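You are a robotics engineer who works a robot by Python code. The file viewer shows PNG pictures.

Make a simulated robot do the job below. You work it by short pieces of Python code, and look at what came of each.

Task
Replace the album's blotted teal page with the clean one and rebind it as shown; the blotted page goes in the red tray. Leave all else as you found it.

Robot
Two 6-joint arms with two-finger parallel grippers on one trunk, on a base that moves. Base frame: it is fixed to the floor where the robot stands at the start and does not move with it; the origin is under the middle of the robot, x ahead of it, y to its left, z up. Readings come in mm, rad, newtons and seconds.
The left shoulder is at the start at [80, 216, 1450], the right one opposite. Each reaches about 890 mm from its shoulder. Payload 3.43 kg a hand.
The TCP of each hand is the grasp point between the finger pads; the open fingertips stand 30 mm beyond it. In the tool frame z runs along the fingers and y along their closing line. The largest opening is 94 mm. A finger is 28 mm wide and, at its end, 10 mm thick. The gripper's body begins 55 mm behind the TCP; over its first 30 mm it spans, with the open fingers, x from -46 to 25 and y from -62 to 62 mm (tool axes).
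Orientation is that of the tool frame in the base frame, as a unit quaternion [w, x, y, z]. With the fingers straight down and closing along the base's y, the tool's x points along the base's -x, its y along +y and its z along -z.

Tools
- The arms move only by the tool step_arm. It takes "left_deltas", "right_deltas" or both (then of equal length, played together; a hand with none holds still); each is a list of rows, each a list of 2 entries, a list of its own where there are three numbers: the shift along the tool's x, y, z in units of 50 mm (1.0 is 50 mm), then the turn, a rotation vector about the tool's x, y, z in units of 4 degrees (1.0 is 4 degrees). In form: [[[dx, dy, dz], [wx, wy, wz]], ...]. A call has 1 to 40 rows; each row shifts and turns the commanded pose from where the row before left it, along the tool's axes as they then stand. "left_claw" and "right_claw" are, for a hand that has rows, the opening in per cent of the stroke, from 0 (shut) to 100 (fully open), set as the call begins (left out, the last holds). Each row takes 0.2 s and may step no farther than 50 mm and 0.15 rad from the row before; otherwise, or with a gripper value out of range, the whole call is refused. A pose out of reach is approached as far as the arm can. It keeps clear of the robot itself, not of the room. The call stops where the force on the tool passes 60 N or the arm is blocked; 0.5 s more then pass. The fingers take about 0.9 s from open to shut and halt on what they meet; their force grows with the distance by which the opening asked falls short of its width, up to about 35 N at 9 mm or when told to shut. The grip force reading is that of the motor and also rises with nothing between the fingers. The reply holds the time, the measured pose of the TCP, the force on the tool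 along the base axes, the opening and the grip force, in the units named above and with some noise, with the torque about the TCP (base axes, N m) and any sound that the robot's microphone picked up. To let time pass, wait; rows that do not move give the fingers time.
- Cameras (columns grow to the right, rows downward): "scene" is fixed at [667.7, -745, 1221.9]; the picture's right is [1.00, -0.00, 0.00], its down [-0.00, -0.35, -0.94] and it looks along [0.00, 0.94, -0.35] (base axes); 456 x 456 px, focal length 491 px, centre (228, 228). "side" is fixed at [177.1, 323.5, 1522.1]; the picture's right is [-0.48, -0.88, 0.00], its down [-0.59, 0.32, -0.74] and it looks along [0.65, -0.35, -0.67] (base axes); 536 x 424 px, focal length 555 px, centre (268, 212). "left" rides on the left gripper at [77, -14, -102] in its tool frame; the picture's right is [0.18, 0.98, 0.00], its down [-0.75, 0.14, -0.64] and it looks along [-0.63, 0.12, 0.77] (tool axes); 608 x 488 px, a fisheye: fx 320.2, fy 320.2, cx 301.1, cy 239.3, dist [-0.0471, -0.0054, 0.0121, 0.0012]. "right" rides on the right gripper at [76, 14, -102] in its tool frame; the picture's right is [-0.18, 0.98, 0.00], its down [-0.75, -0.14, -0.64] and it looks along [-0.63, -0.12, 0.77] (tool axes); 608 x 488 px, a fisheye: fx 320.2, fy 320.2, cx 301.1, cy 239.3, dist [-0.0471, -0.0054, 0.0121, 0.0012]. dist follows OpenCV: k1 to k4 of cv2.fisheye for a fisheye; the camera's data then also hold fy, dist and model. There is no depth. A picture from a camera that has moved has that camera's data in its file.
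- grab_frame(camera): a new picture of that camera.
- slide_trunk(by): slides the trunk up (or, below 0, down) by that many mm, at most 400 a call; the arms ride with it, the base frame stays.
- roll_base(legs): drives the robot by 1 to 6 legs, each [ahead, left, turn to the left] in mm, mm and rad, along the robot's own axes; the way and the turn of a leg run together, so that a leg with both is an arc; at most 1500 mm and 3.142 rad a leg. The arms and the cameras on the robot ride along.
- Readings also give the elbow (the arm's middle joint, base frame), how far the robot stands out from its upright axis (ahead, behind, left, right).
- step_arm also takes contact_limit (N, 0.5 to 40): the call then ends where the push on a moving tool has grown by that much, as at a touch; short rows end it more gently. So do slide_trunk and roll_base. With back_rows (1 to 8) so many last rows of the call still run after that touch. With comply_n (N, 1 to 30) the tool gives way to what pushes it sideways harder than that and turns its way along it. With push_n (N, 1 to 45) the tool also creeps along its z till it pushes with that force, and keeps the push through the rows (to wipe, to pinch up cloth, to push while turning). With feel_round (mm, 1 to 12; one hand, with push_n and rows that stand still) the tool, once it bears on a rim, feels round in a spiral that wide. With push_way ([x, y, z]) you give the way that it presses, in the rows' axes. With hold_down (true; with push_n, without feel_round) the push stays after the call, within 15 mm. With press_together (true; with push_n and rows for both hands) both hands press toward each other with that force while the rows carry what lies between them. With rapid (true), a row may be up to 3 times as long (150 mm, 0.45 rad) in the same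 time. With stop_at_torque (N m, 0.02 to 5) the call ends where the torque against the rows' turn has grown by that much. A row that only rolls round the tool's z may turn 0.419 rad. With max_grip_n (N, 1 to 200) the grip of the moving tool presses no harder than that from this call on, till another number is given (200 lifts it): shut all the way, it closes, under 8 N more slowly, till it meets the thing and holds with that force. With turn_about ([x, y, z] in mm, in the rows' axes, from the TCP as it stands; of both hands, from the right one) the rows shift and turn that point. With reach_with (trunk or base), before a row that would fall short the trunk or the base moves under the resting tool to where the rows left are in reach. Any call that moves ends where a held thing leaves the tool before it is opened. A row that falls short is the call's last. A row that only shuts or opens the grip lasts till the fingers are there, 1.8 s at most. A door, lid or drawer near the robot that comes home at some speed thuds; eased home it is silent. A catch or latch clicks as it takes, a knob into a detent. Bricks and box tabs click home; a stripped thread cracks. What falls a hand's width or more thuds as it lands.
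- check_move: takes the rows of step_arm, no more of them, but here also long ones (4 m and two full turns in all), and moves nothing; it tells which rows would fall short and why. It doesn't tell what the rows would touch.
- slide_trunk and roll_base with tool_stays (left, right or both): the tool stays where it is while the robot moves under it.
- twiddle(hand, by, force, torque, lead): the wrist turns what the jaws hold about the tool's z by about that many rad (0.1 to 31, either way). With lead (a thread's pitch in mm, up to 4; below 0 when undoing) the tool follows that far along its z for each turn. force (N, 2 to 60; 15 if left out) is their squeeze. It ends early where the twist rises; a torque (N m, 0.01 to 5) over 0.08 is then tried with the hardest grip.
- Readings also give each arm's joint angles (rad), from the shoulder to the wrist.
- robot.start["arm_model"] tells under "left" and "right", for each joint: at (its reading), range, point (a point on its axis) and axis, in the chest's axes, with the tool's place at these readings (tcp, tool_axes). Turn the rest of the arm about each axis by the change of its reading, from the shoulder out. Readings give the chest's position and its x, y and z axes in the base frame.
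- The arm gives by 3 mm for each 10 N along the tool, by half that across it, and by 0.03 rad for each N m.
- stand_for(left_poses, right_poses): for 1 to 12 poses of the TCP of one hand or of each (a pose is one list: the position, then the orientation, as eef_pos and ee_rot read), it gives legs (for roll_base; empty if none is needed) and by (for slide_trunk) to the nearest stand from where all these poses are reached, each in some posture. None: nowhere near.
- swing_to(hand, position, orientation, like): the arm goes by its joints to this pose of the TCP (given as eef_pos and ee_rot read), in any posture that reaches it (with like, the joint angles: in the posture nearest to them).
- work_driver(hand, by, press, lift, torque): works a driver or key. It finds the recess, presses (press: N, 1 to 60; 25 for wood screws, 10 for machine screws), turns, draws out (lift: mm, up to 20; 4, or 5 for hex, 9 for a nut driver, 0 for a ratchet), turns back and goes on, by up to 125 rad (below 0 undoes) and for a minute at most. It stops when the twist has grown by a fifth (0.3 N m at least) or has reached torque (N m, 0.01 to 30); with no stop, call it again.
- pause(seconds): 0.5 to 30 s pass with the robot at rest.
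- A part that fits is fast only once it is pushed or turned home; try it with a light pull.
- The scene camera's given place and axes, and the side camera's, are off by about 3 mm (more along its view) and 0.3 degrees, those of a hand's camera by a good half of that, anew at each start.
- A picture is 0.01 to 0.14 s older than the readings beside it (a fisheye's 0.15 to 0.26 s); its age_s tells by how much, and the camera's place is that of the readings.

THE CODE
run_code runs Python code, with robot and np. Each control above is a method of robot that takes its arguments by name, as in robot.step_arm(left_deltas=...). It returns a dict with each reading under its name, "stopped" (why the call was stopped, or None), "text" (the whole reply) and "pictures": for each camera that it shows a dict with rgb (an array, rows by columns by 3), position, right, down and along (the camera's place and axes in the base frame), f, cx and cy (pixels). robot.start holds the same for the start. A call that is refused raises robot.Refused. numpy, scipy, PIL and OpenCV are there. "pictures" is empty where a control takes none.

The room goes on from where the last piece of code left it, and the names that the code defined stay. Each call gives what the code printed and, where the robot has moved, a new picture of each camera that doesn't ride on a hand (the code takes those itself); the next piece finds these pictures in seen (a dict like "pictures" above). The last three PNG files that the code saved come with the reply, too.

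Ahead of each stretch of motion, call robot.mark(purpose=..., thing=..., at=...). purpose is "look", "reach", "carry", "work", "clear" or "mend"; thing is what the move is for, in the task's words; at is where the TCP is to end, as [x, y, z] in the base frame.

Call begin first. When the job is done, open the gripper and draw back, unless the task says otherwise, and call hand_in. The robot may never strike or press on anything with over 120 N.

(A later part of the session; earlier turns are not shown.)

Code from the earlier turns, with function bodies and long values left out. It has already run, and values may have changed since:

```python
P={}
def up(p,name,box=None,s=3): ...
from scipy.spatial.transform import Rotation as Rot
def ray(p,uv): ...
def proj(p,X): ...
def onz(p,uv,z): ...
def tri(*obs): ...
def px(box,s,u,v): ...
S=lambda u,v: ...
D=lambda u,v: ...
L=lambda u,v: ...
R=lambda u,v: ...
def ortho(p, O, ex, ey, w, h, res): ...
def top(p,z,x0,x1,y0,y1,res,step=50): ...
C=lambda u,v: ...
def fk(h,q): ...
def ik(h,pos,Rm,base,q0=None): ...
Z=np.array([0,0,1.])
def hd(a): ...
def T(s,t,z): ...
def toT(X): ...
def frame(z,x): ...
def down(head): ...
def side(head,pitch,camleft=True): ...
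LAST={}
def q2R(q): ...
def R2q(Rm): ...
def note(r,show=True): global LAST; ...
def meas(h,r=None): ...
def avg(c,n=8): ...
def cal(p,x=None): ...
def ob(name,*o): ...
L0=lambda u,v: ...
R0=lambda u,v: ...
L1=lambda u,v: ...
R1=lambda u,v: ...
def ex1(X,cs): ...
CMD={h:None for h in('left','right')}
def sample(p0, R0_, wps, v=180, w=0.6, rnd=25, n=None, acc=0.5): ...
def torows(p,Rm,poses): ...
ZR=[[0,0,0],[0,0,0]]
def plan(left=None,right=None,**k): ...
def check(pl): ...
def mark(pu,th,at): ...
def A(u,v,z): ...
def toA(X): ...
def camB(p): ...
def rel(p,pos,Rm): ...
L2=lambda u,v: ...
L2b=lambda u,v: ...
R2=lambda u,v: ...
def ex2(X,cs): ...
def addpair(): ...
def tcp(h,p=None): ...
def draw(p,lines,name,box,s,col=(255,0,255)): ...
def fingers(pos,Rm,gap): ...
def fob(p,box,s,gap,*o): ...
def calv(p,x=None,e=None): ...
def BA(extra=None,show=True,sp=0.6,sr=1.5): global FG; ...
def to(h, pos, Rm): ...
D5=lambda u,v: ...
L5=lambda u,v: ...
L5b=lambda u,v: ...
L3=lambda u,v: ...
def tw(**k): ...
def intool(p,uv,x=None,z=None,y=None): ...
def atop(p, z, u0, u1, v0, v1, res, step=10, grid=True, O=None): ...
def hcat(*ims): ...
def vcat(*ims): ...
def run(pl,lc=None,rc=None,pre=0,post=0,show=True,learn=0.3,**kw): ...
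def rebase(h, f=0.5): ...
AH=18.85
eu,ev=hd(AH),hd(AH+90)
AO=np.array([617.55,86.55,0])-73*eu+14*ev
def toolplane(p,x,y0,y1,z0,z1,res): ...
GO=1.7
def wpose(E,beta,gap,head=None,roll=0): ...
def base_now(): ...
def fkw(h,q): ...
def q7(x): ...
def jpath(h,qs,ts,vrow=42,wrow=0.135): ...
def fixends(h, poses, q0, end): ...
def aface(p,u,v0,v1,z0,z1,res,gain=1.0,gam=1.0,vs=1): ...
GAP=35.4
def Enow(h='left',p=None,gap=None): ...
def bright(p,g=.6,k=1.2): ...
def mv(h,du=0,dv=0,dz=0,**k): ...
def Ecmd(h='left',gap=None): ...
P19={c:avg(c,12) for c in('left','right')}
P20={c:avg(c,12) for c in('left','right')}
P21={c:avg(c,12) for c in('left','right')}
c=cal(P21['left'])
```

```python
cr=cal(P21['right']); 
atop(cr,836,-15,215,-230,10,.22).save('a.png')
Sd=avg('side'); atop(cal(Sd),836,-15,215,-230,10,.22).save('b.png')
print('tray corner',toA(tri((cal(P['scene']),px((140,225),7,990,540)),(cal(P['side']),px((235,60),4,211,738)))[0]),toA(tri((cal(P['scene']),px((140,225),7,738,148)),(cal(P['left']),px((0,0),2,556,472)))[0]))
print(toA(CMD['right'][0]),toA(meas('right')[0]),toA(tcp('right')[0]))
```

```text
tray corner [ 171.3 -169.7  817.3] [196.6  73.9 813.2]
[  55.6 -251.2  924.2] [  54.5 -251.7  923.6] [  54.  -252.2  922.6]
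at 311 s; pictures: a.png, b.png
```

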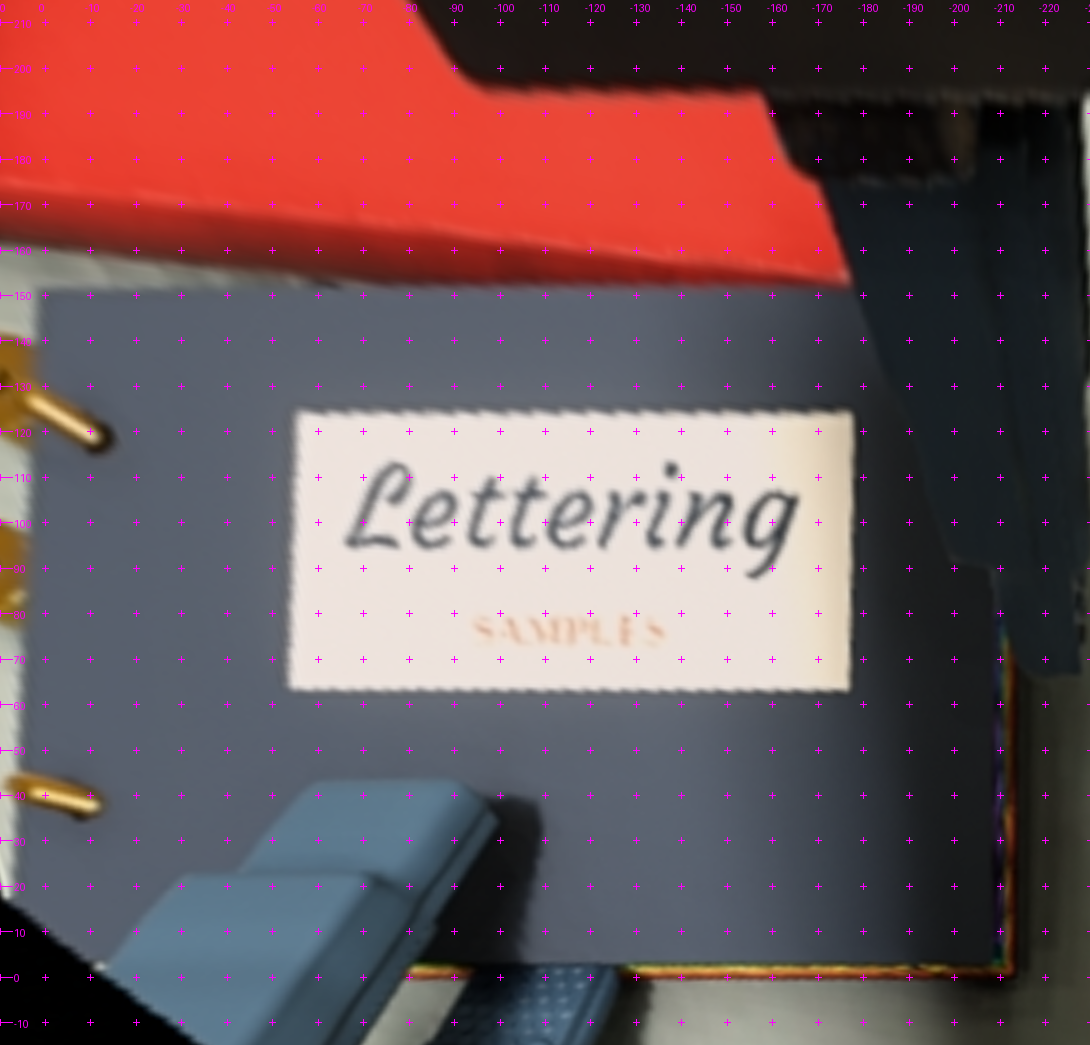

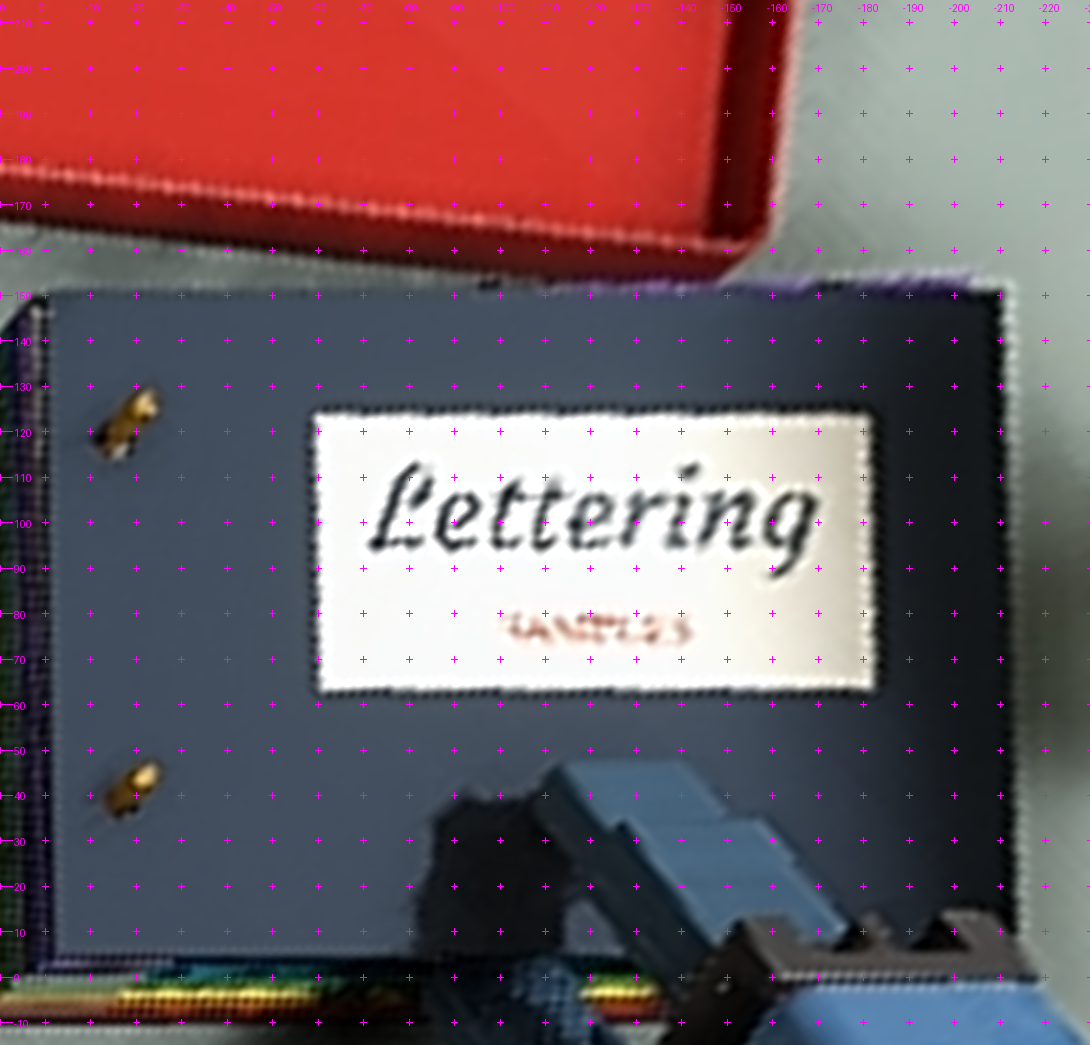

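```python
rebase('right',0.6)
mark('reach','album (back up its far edge)',A(166.5,-104,851))
pl=plan(right=[(A(150,-130,915),down(AH+1)),(A(172,-104,885),down(AH+1)),(A(171,-104,855),down(AH+1)),(A(167,-104,851),down(AH+1))],v=110,rnd=20); check(pl)
r=run(pl,rc=0,post=2)
print('left',LAST.get('left_mean force',LAST['left_ft_force']),LAST['left_gripper_force'],toA(Enow()))
P22={c:avg(c,8) for c in('left','right')}
up(bright(P22['right']),'a.png',(160,60,460,290),4); up(bright(P22['left']),'b.png',(290,120,410,270),5)
up(avg('scene'),'c.png',(140,235,310,355),7)
```

```text
right hand would fall short: row 12, 13 (row 12: the arm is stretched; short by 7.0 mm and 0.0 rad; the last pose is in reach with the trunk moved by -150.0 mm; with reach_with the robot looks for a place from which the rows are in reach)
t 313.5 wall 25 stopped: None
  right [739.8  32.3 875.2] A [ 171.2 -104.8  875.2] err [ 4.2  0.6 24.2] [ 0. -2. -1.] F [-0.9, 0.1, 0.2] T [-0.02, 0.01, -0.03] gap 0.0 gf 27.2 q [-0.36  1.    0.    0.18 -0.   -1.18  0.28]
['right hand out of reach, approached as far as the arm can: row 12 (row 12: the arm is stretched; short by 7.0 mm and 0.0 rad)']
left [-0.9, -0.5, -1.6] 1.3 [   7.8 -105.5  830.8]
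at 313 s; pictures: scene, side, a.png, b.png, c.png
```

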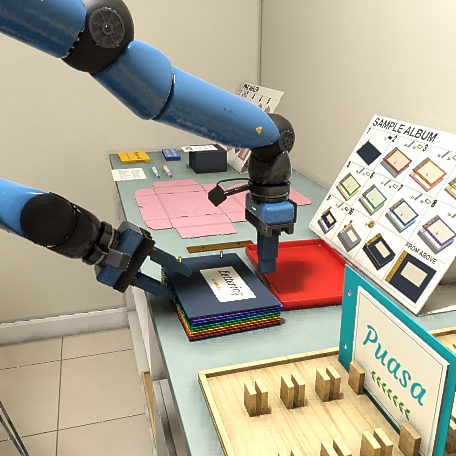

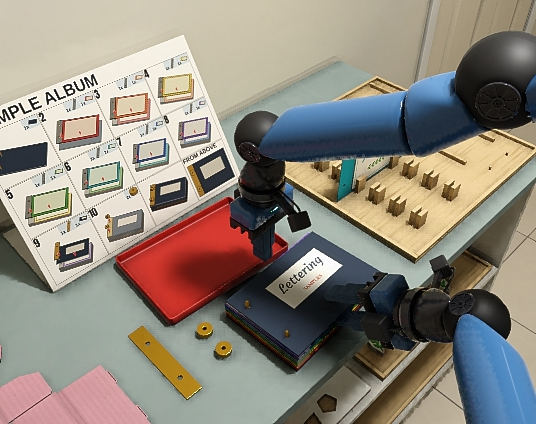

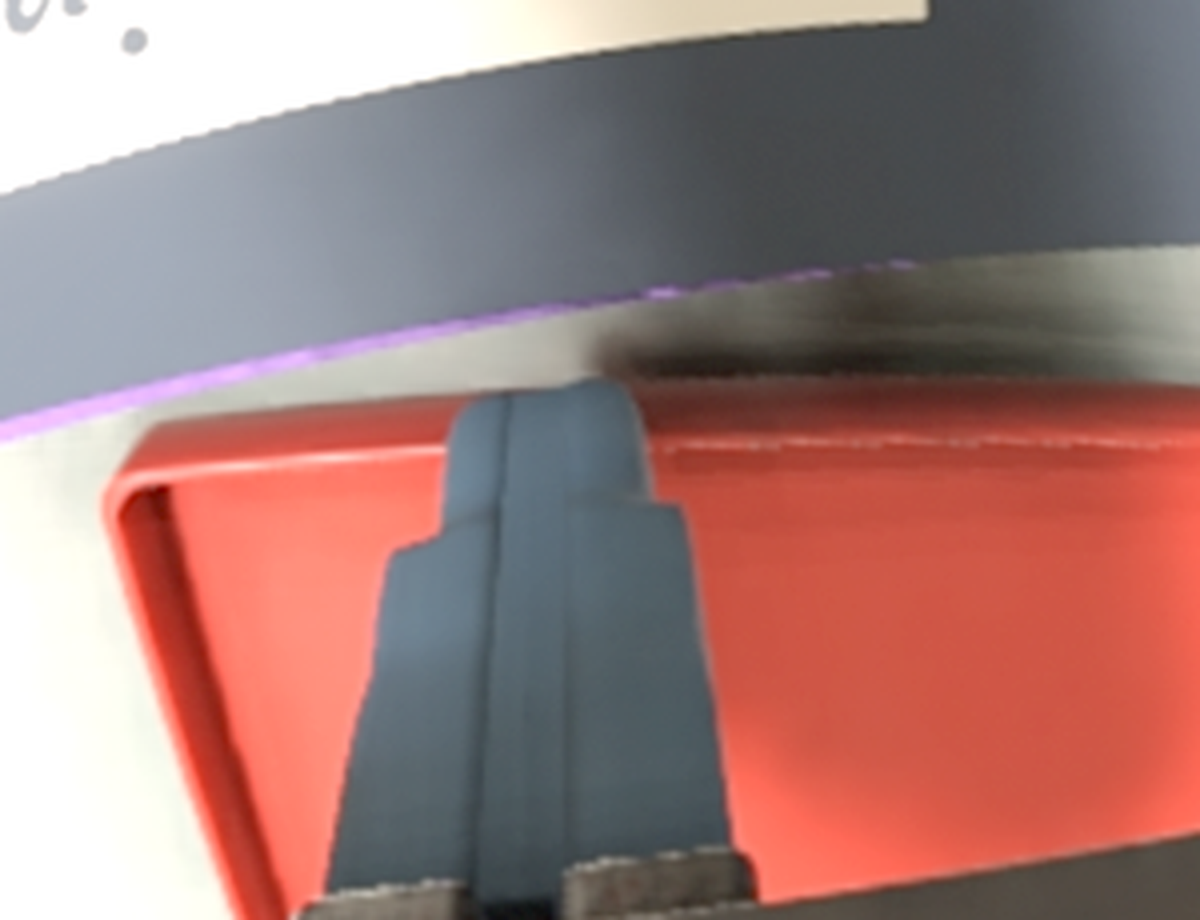

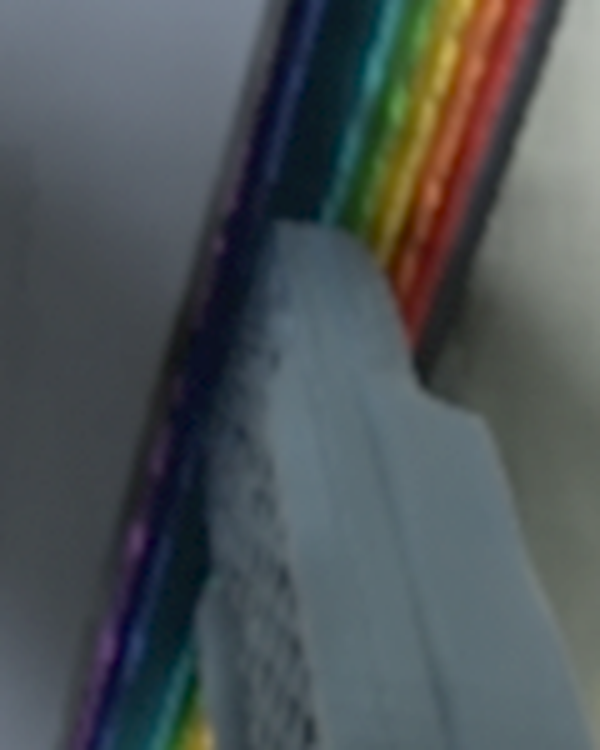

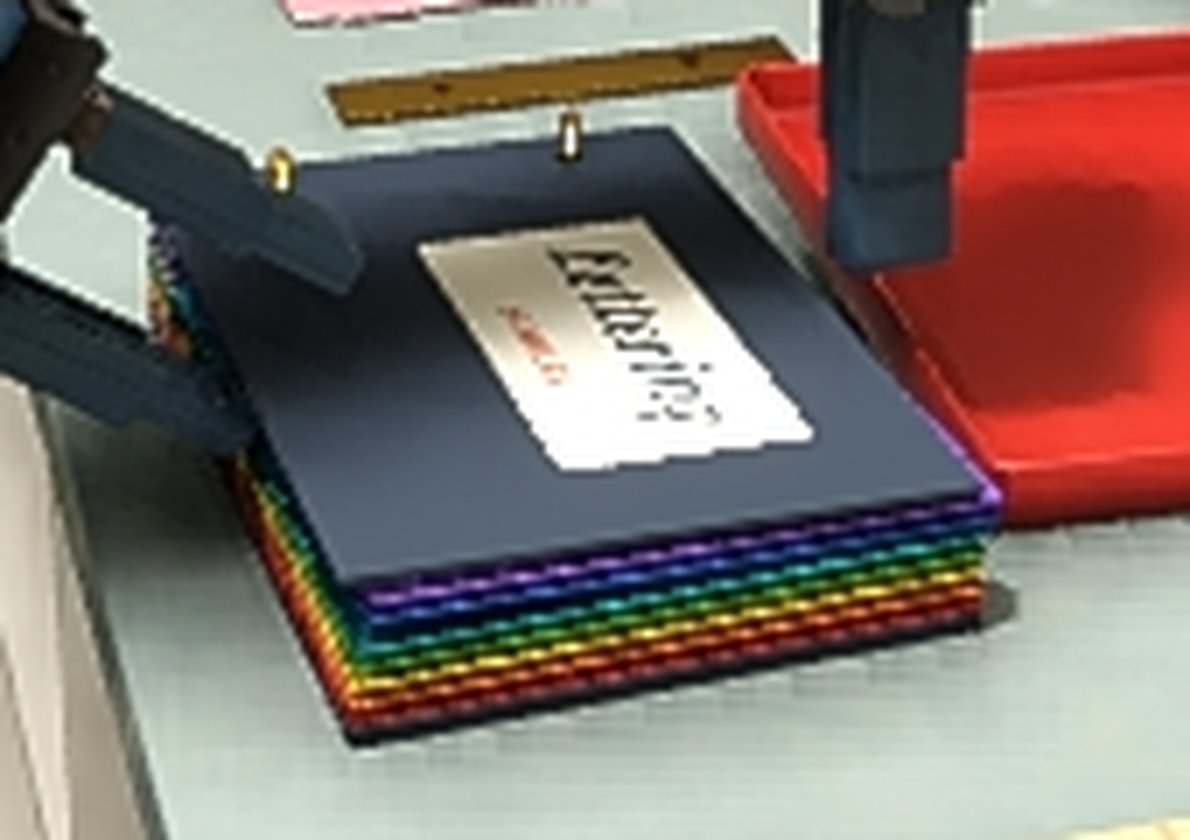

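```python
print(robot.check_move(right_deltas=[ZR])['text'])
CMD['right']=(meas('right')[0],down(AH+1))
def lean(Rm,deg,axis): return Rot.from_rotvec(np.radians(deg)*axis).as_matrix()@Rm
Rr=lean(down(AH+1),-5,ev)
print(Rr[:,2]@eu)
def tipat(X,Rm,loc): return np.array(X)-Rm@np.array(loc,float),Rm
def ok(pl):
    r=robot.check_move(**{h+'_deltas':torows(*CMD[h],pl[h]) for h in pl})
    if 'every row is in reach' not in r['text']: raise RuntimeError(r['text'])
    return pl
pl=ok(plan(right=[tipat(A(159,-114,842),Rr,[13.7,0,30]),tipat(A(158,-114,823),Rr,[13.7,0,30]),tipat(A(155,-114,821),Rr,[13.7,0,30])],v=40,rnd=4,w=.3))
r=run(pl,post=2)
print('left',LAST.get('left_mean force',LAST['left_ft_force']),LAST['left_gripper_force'],toA(Enow()))
P22={c:avg(c,8) for c in('left','right')}
up(bright(P22['right']),'a.png',(160,60,460,290),4)
up(avg('scene'),'c.png',(140,235,310,355),7)
```

```text
every row is in reach
0.08715574274765818
t 315.3 wall 14 stopped: None
  right [738.5  21.4 850.5] A [ 166.4 -114.7  850.5] err [ 0.7 -0.8 -1.6] [-0. -6. -0.] F [0.74, 1.27, 0.55] T [0.03, -0.02, -0.06] gap 0.0 gf 27.4 q [-0.35  0.77  0.    0.56 -0.03 -1.24  0.28]
left [-1.38, -0.37, -1.03] 1.2 [   7.9 -105.5  831.3]
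at 315 s; pictures: scene, side, a.png, c.png
```

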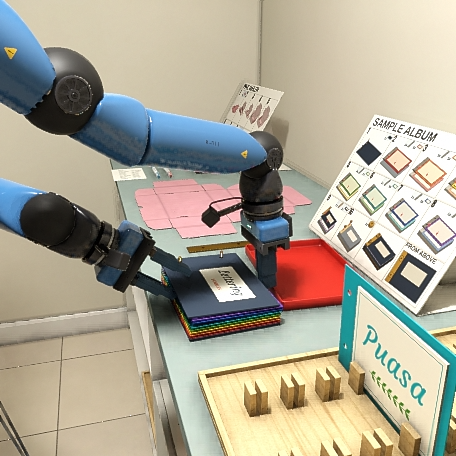

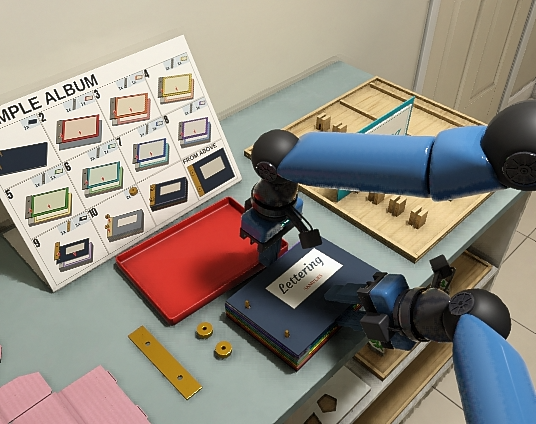

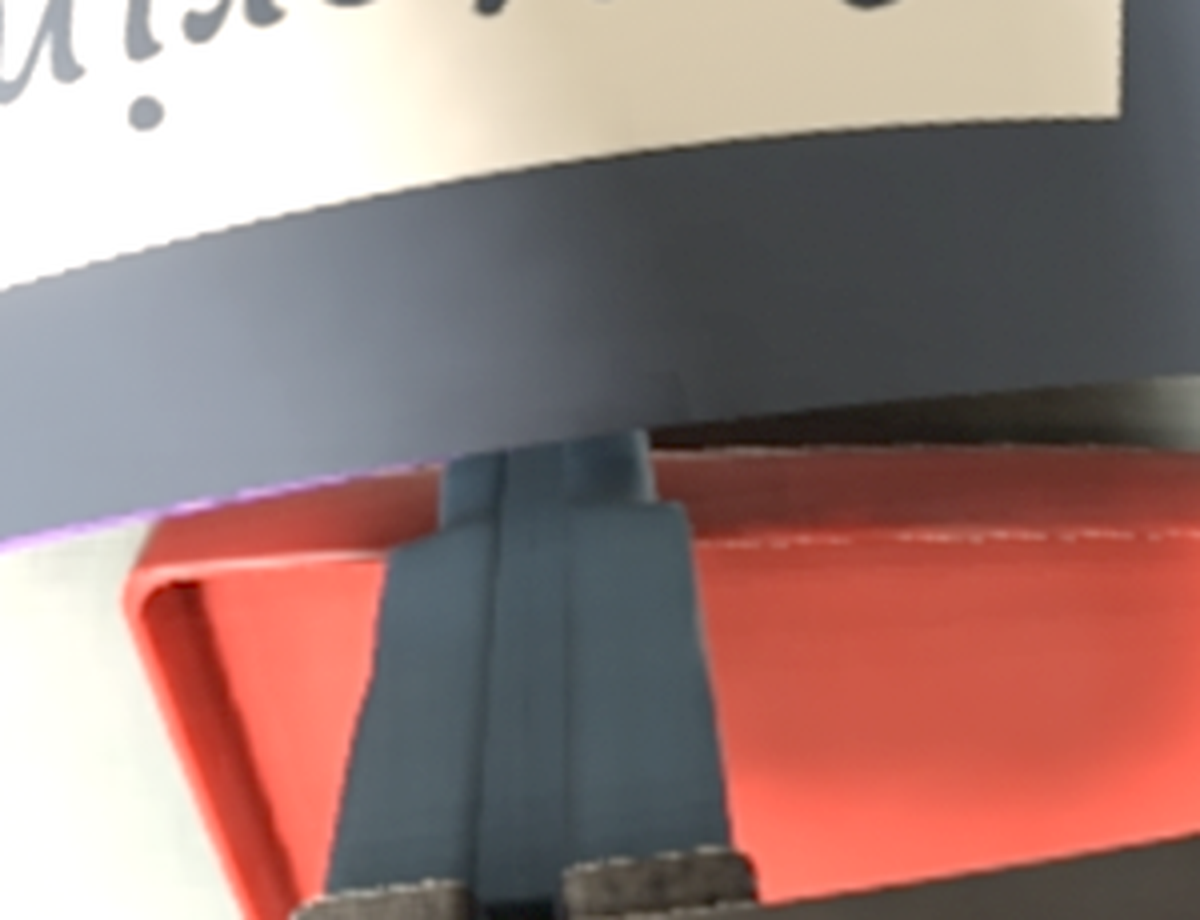

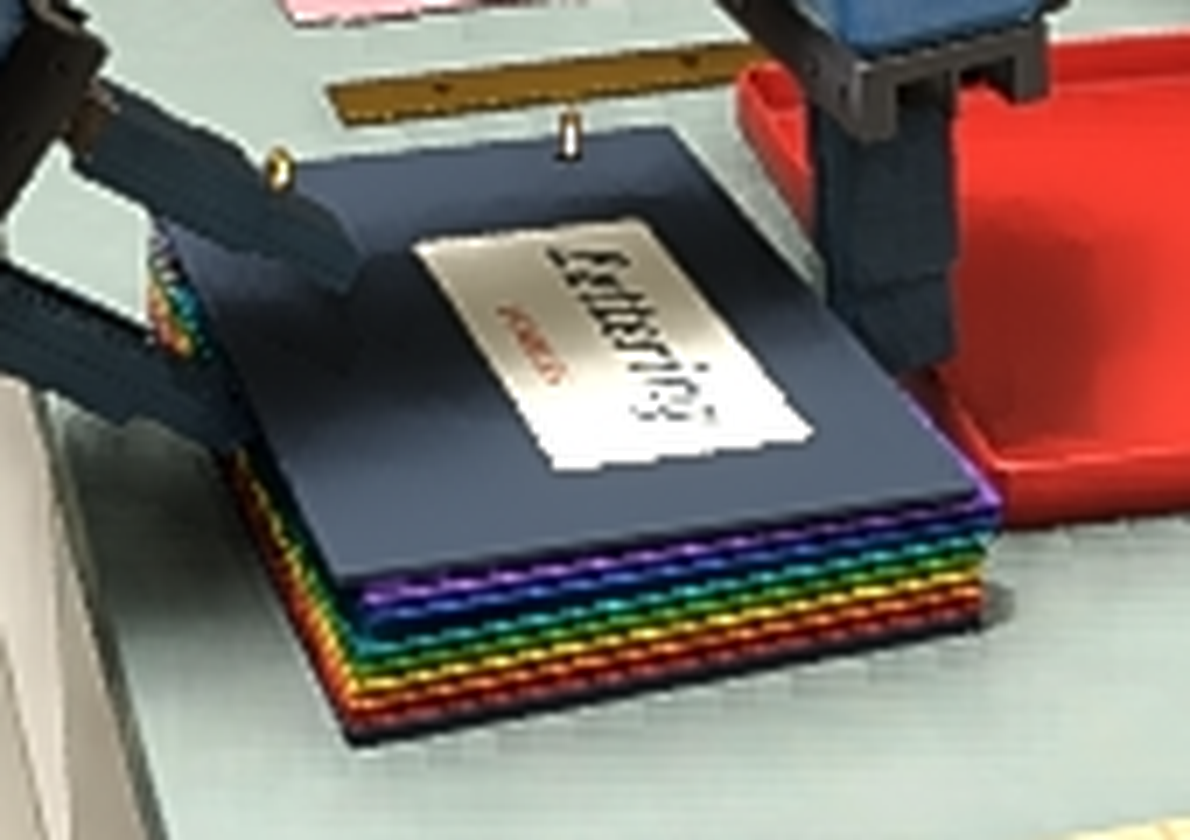

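```python
print(toA(Ecmd()))
HH=AH+1.0
mark('reach',"album's cover and the pages above the teal one",wpose(A(43,-104,838.7),7.5,GAP,HH)[0])
pl=ok(plan(left=[wpose(A(9.5,-104,838),24,GAP,HH),wpose(A(13,-104,840.5),11,GAP,HH),wpose(A(36,-104,839.3),8,GAP,HH)],v=22,w=.25,rnd=2,acc=.4))
r=run(pl,post=3)
print('right',LAST.get('right_mean force',LAST['right_ft_force']),toA(Enow()))
P23={c:avg(c,8) for c in('left','right')}
up(bright(P23['right']),'a.png',s=2); up(bright(P23['left']),'b.png',s=2)
up(avg('scene'),'c.png',(120,235,310,355),6)
```

```text
[   7.4 -104.   832. ]
t 319.2 wall 33 stopped: None
  left [583.4 -19.6 861.9] A [   6.4 -103.4  861.9] err [-2.7  0.2  0.1] [ 2.  9. -2.] F [-8.01, -1.95, 0.4] T [-0.01, 0.15, 0.02] gap 35.5 gf 0.7 q [-0.88 -0.01  0.    1.23  1.5   0.95  0.33]
right [5.92, 2.01, -1.11] [  34.9 -104.4  839.3]
at 319 s; pictures: scene, side, a.png, b.png, c.png
```

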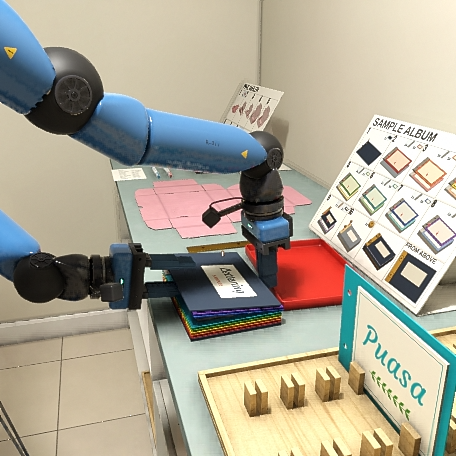

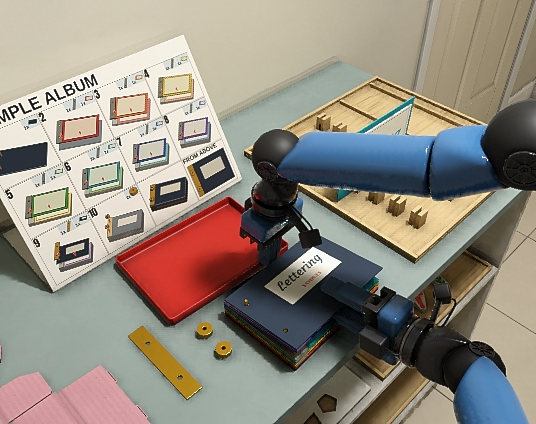

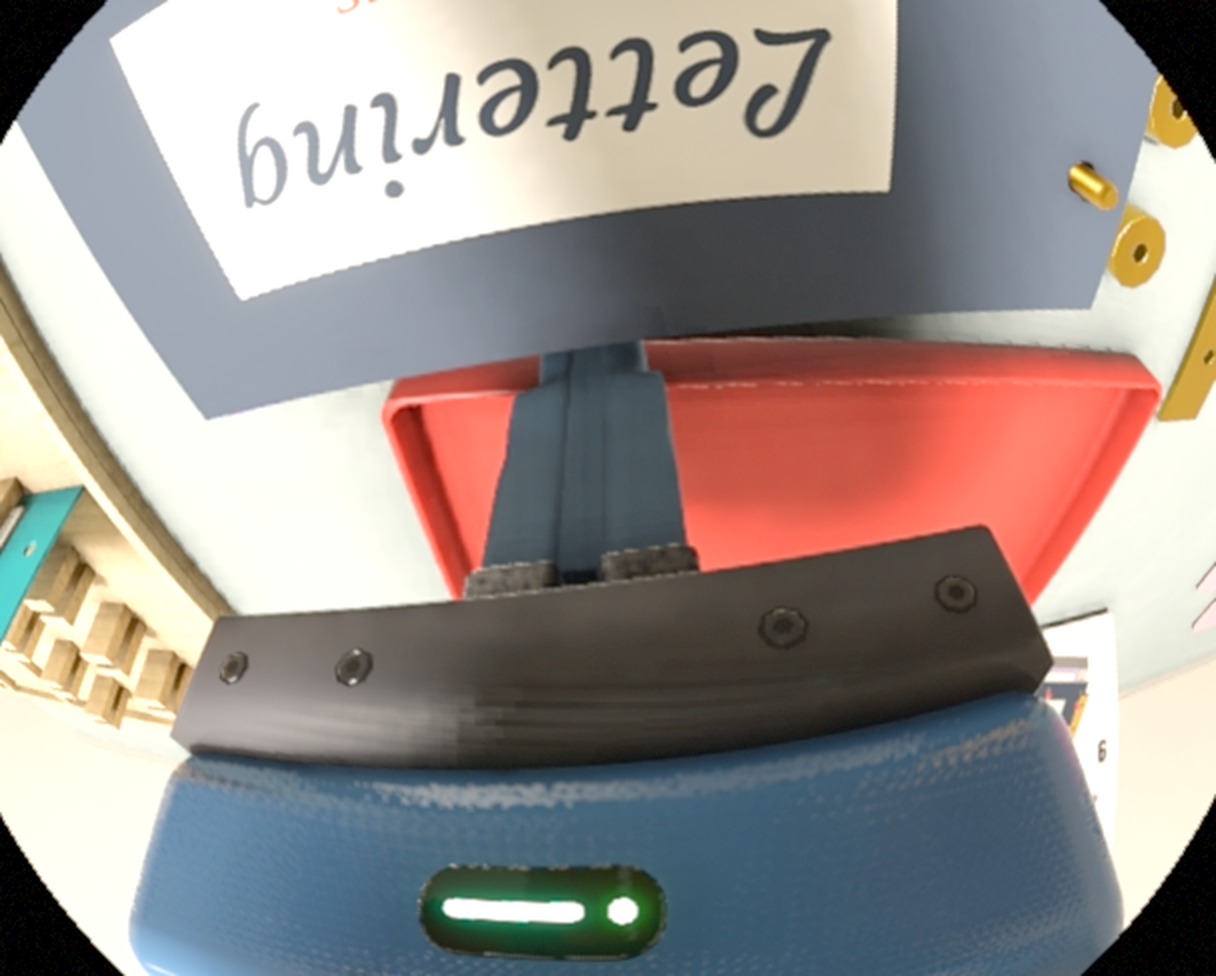

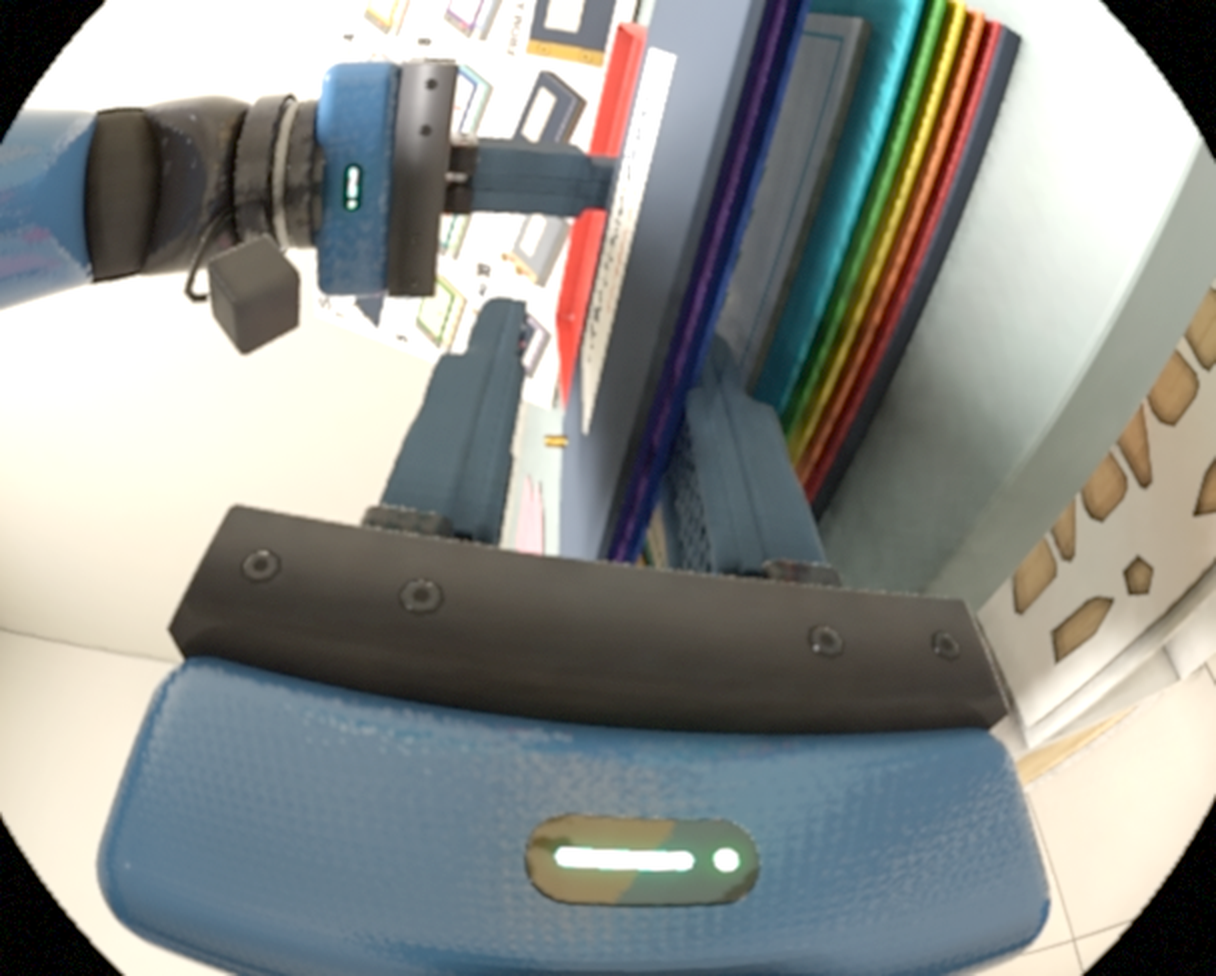

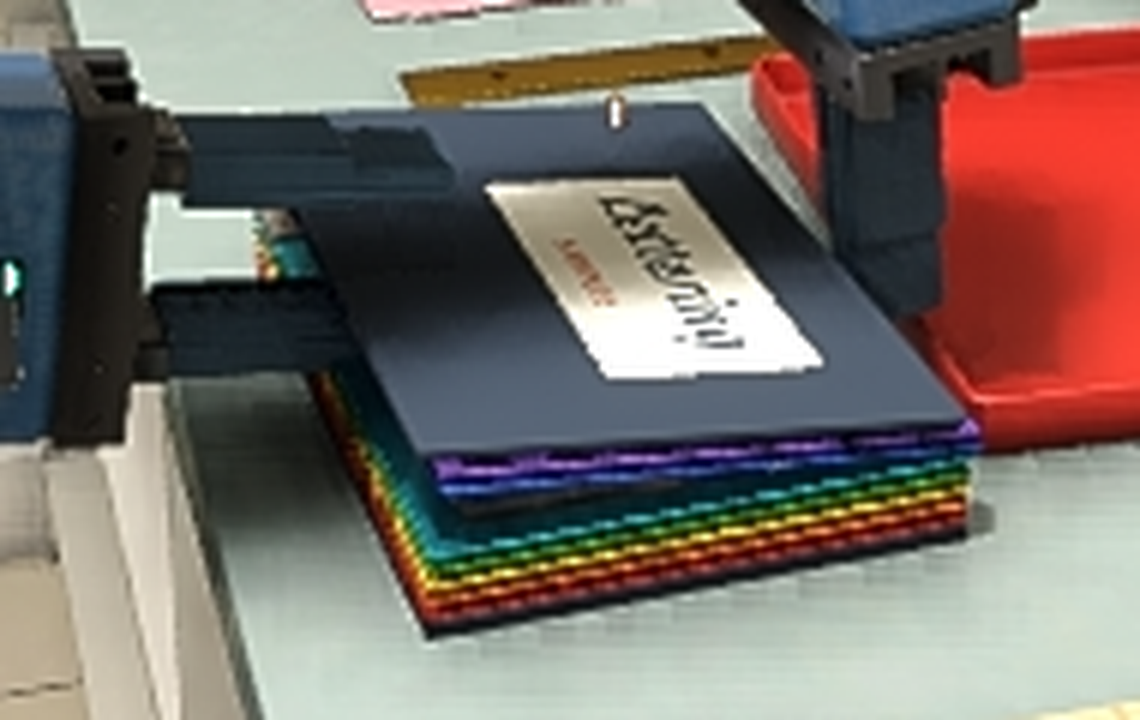

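```python
r=run(plan(left=[wpose(A(33,-104,839.8),5.3,28,HH)],n=3,acc=.2),lc=28.3)
GAP=LAST['left_finger_gap']; print(toA(Enow()))
r=run(plan(left=[wpose(A(42,-104,839.8),5.3,20.5,HH)],n=4,acc=.2),lc=20.8,post=3)
GAP=LAST['left_finger_gap']
print('right',LAST.get('right_mean force',LAST['right_ft_force']),toA(Enow()))
P24={c:avg(c,8) for c in('left','right')}
up(bright(P24['left']),'b.png',(230,0,530,290),4)
up(avg('scene'),'c.png',(120,235,310,355),6)
```

```text
t 320.1 wall 5 stopped: None
  left [581.8 -21.3 858.6] A [   4.3 -104.5  858.6] err [-0.2 -0.1  1.2] [-5.  4. -4.] F [-0.2, 0.7, -1.6] T [0.0, 0.07, -0.01] gap 28.6 gf 0.1 q [-0.9   0.    0.    1.16  1.41  0.98  0.42]
[  32.9 -105.6  839.6]
t 322.1 wall 14 stopped: None
  left [588.6 -17.8 854.5] A [  11.9 -103.4  854.5] err [-1.6  0.6  0.9] [ 0. -1. -2.] F [-0.75, 0.03, -0.85] T [0.0, 0.04, -0.03] gap 21.1 gf 0.6 q [-0.87  0.02  0.    1.12  1.38  0.97  0.46]
right [2.17, -0.21, 0.52] [  42.3 -104.3  839.7]
at 322 s; pictures: scene, side, b.png, c.png
```

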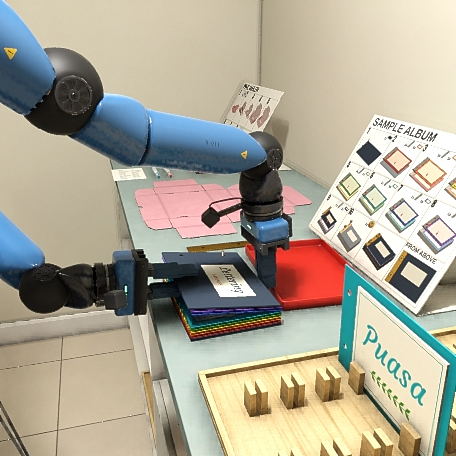

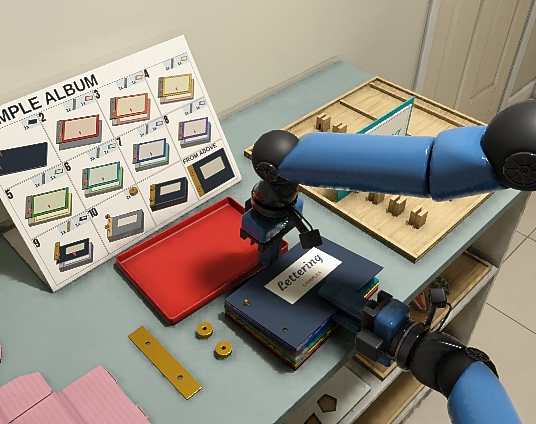

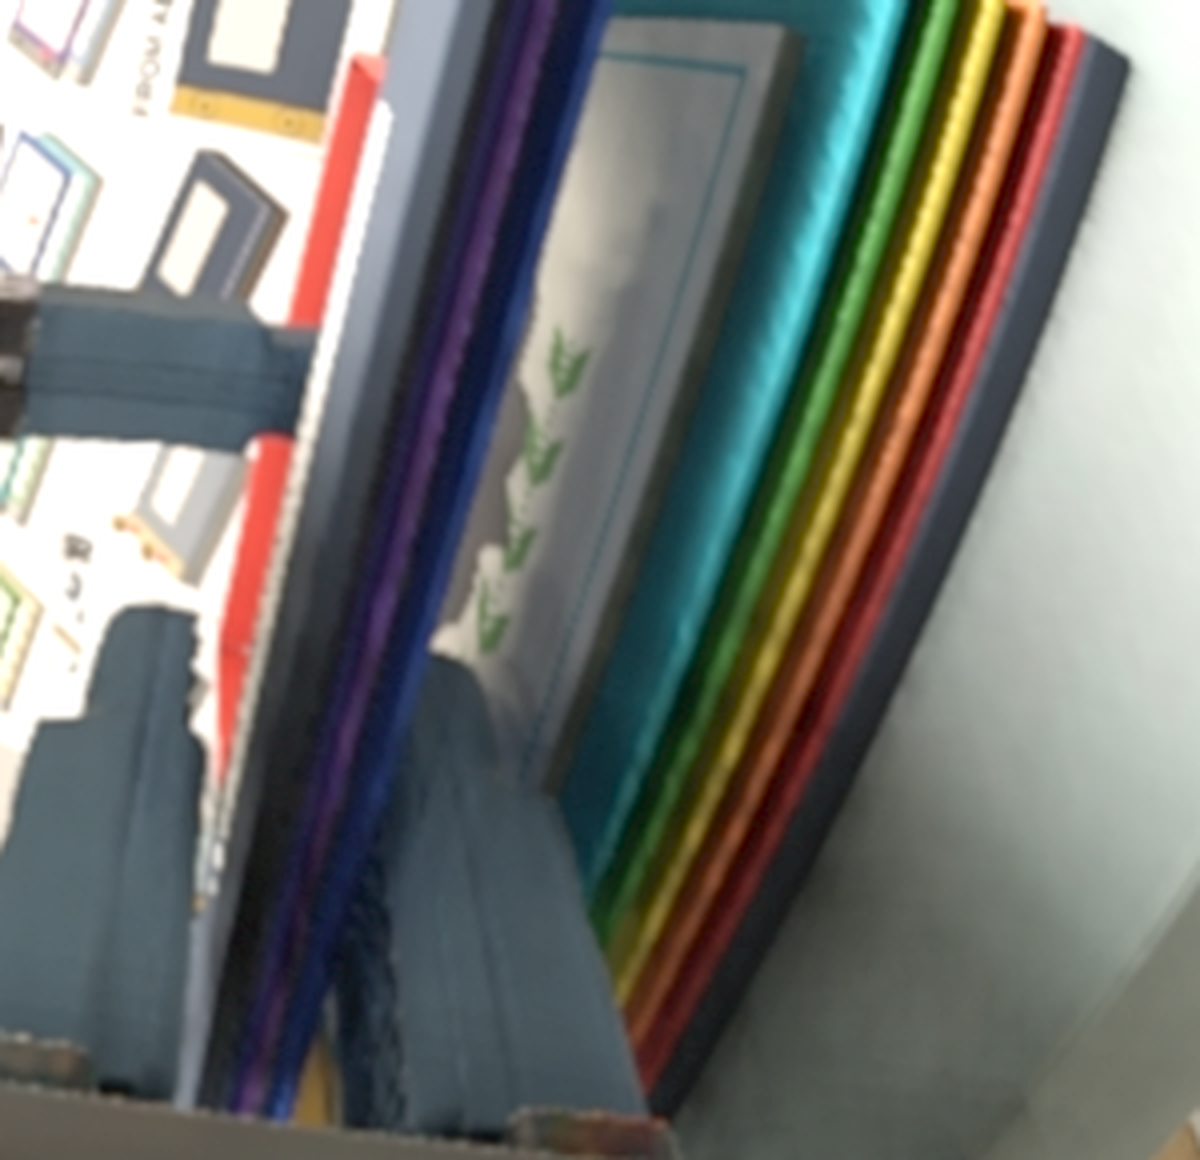

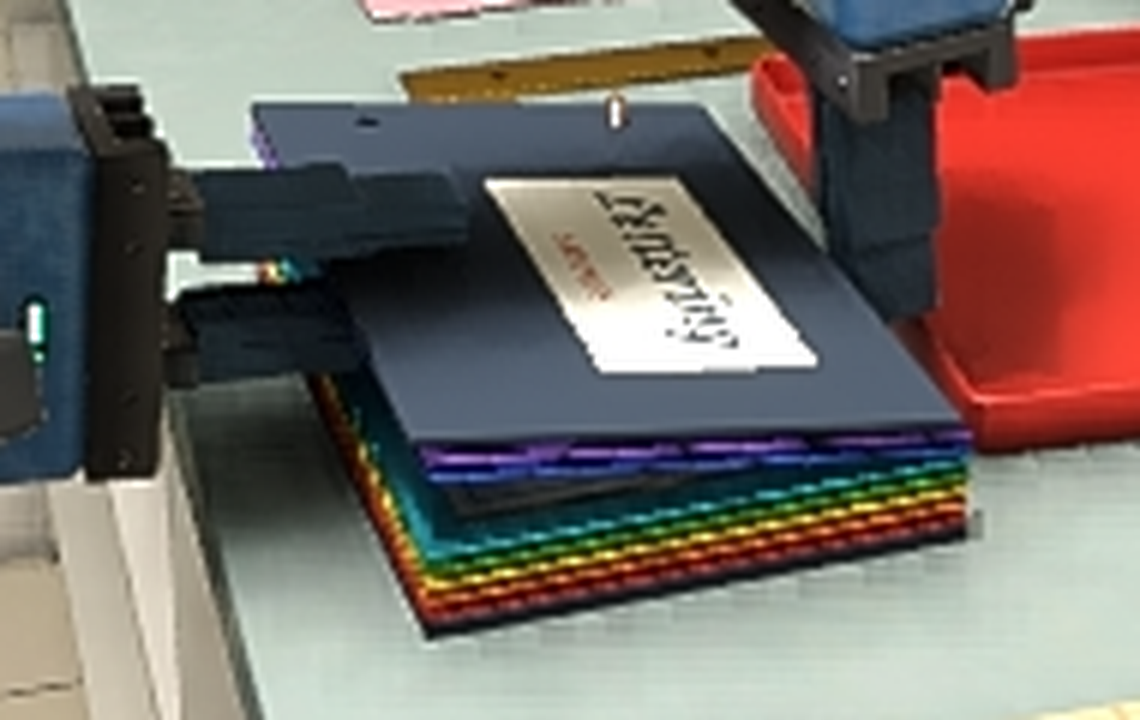

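```python
Sd=avg('side');Sc=avg('scene')
up(Sd,'a.png',(215,220,400,375),7)
cs=cal(Sc); S6=lambda u,v:px((120,235),6,u,v)
def onv(p,uv,v):
    o,d=ray(p,uv); return o+d*((v-(o-AO)@ev)/(d@ev))
for nm,uv,v in(('NR',(409,438),-210),('FR',(960,420),-210),('NL',(250,103),0),('FL',(697,103),0),('lNR',(602,373),-179),('lFR',(818,365),-179)):
    print(nm,toA(onv(cs,S6(*uv),v)))
```

```text
NR [   1.3 -210.   859.3]
FR [ 148.2 -210.   837.2]
NL [  6.4  -0.  859.5]
FL [151.7  -0.  839.1]
lNR [  60.6 -179.   850.4]
lFR [ 120.9 -179.   842.1]
at 322 s; pictures: a.png
```

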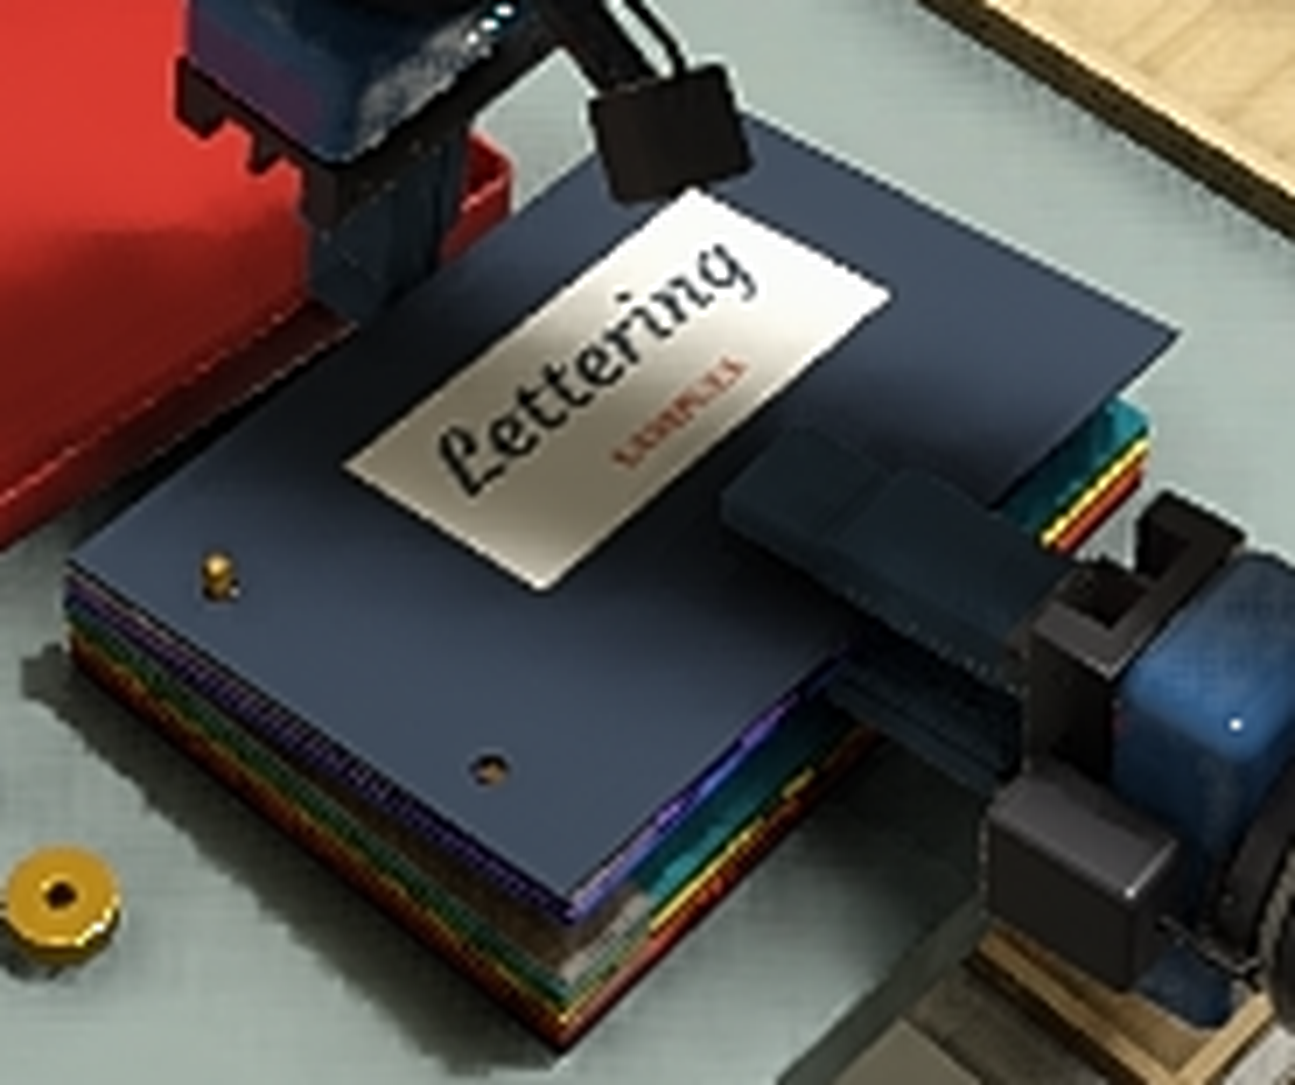

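```python
r=run(plan(left=[wpose(A(42,-104,839.6),7.8,14.5,HH)],n=3,acc=.2),lc=14.6)
r=run(plan(left=[wpose(A(42,-104,839.6),8.0,10.8,HH)],n=2,acc=.2),lc=0,post=4,max_grip_n=30)
GAP=LAST['left_finger_gap']
print('right',LAST.get('right_mean force',LAST['right_ft_force']),toA(Enow()))
P25={c:avg(c,8) for c in('left','right','scene','side')}
up(bright(P25['left']),'b.png',(230,0,530,290),4)
up(P25['scene'],'c.png',(120,235,310,355),6)
```

```text
t 322.9 wall 4 stopped: None
  left [588.3 -18.9 851.5] A [  11.2 -104.3  851.5] err [-2.1 -0.5 -0.2] [ 3. -3. -1.] F [-0.8, 0.4, -0.2] T [0.11, 0.0, 0.04] gap 16.1 gf 3.5 q [-0.87  0.02  0.    1.15  1.44  0.95  0.4 ]
t 324.2 wall 7 stopped: None
  left [590.5 -17.6 850.9] A [  13.8 -103.8  850.9] err [0.3 0.8 0.9] [ 3.  5. -2.] F [-1.41, -0.06, -0.19] T [0.19, 0.0, 0.01] gap 14.8 gf 30.7 q [-0.87  0.02  0.    1.15  1.45  0.94  0.39]
right [1.56, 0.84, -0.16] [  42.9 -105.7  838.3]
at 343 s; pictures: scene, side, b.png, c.png
```

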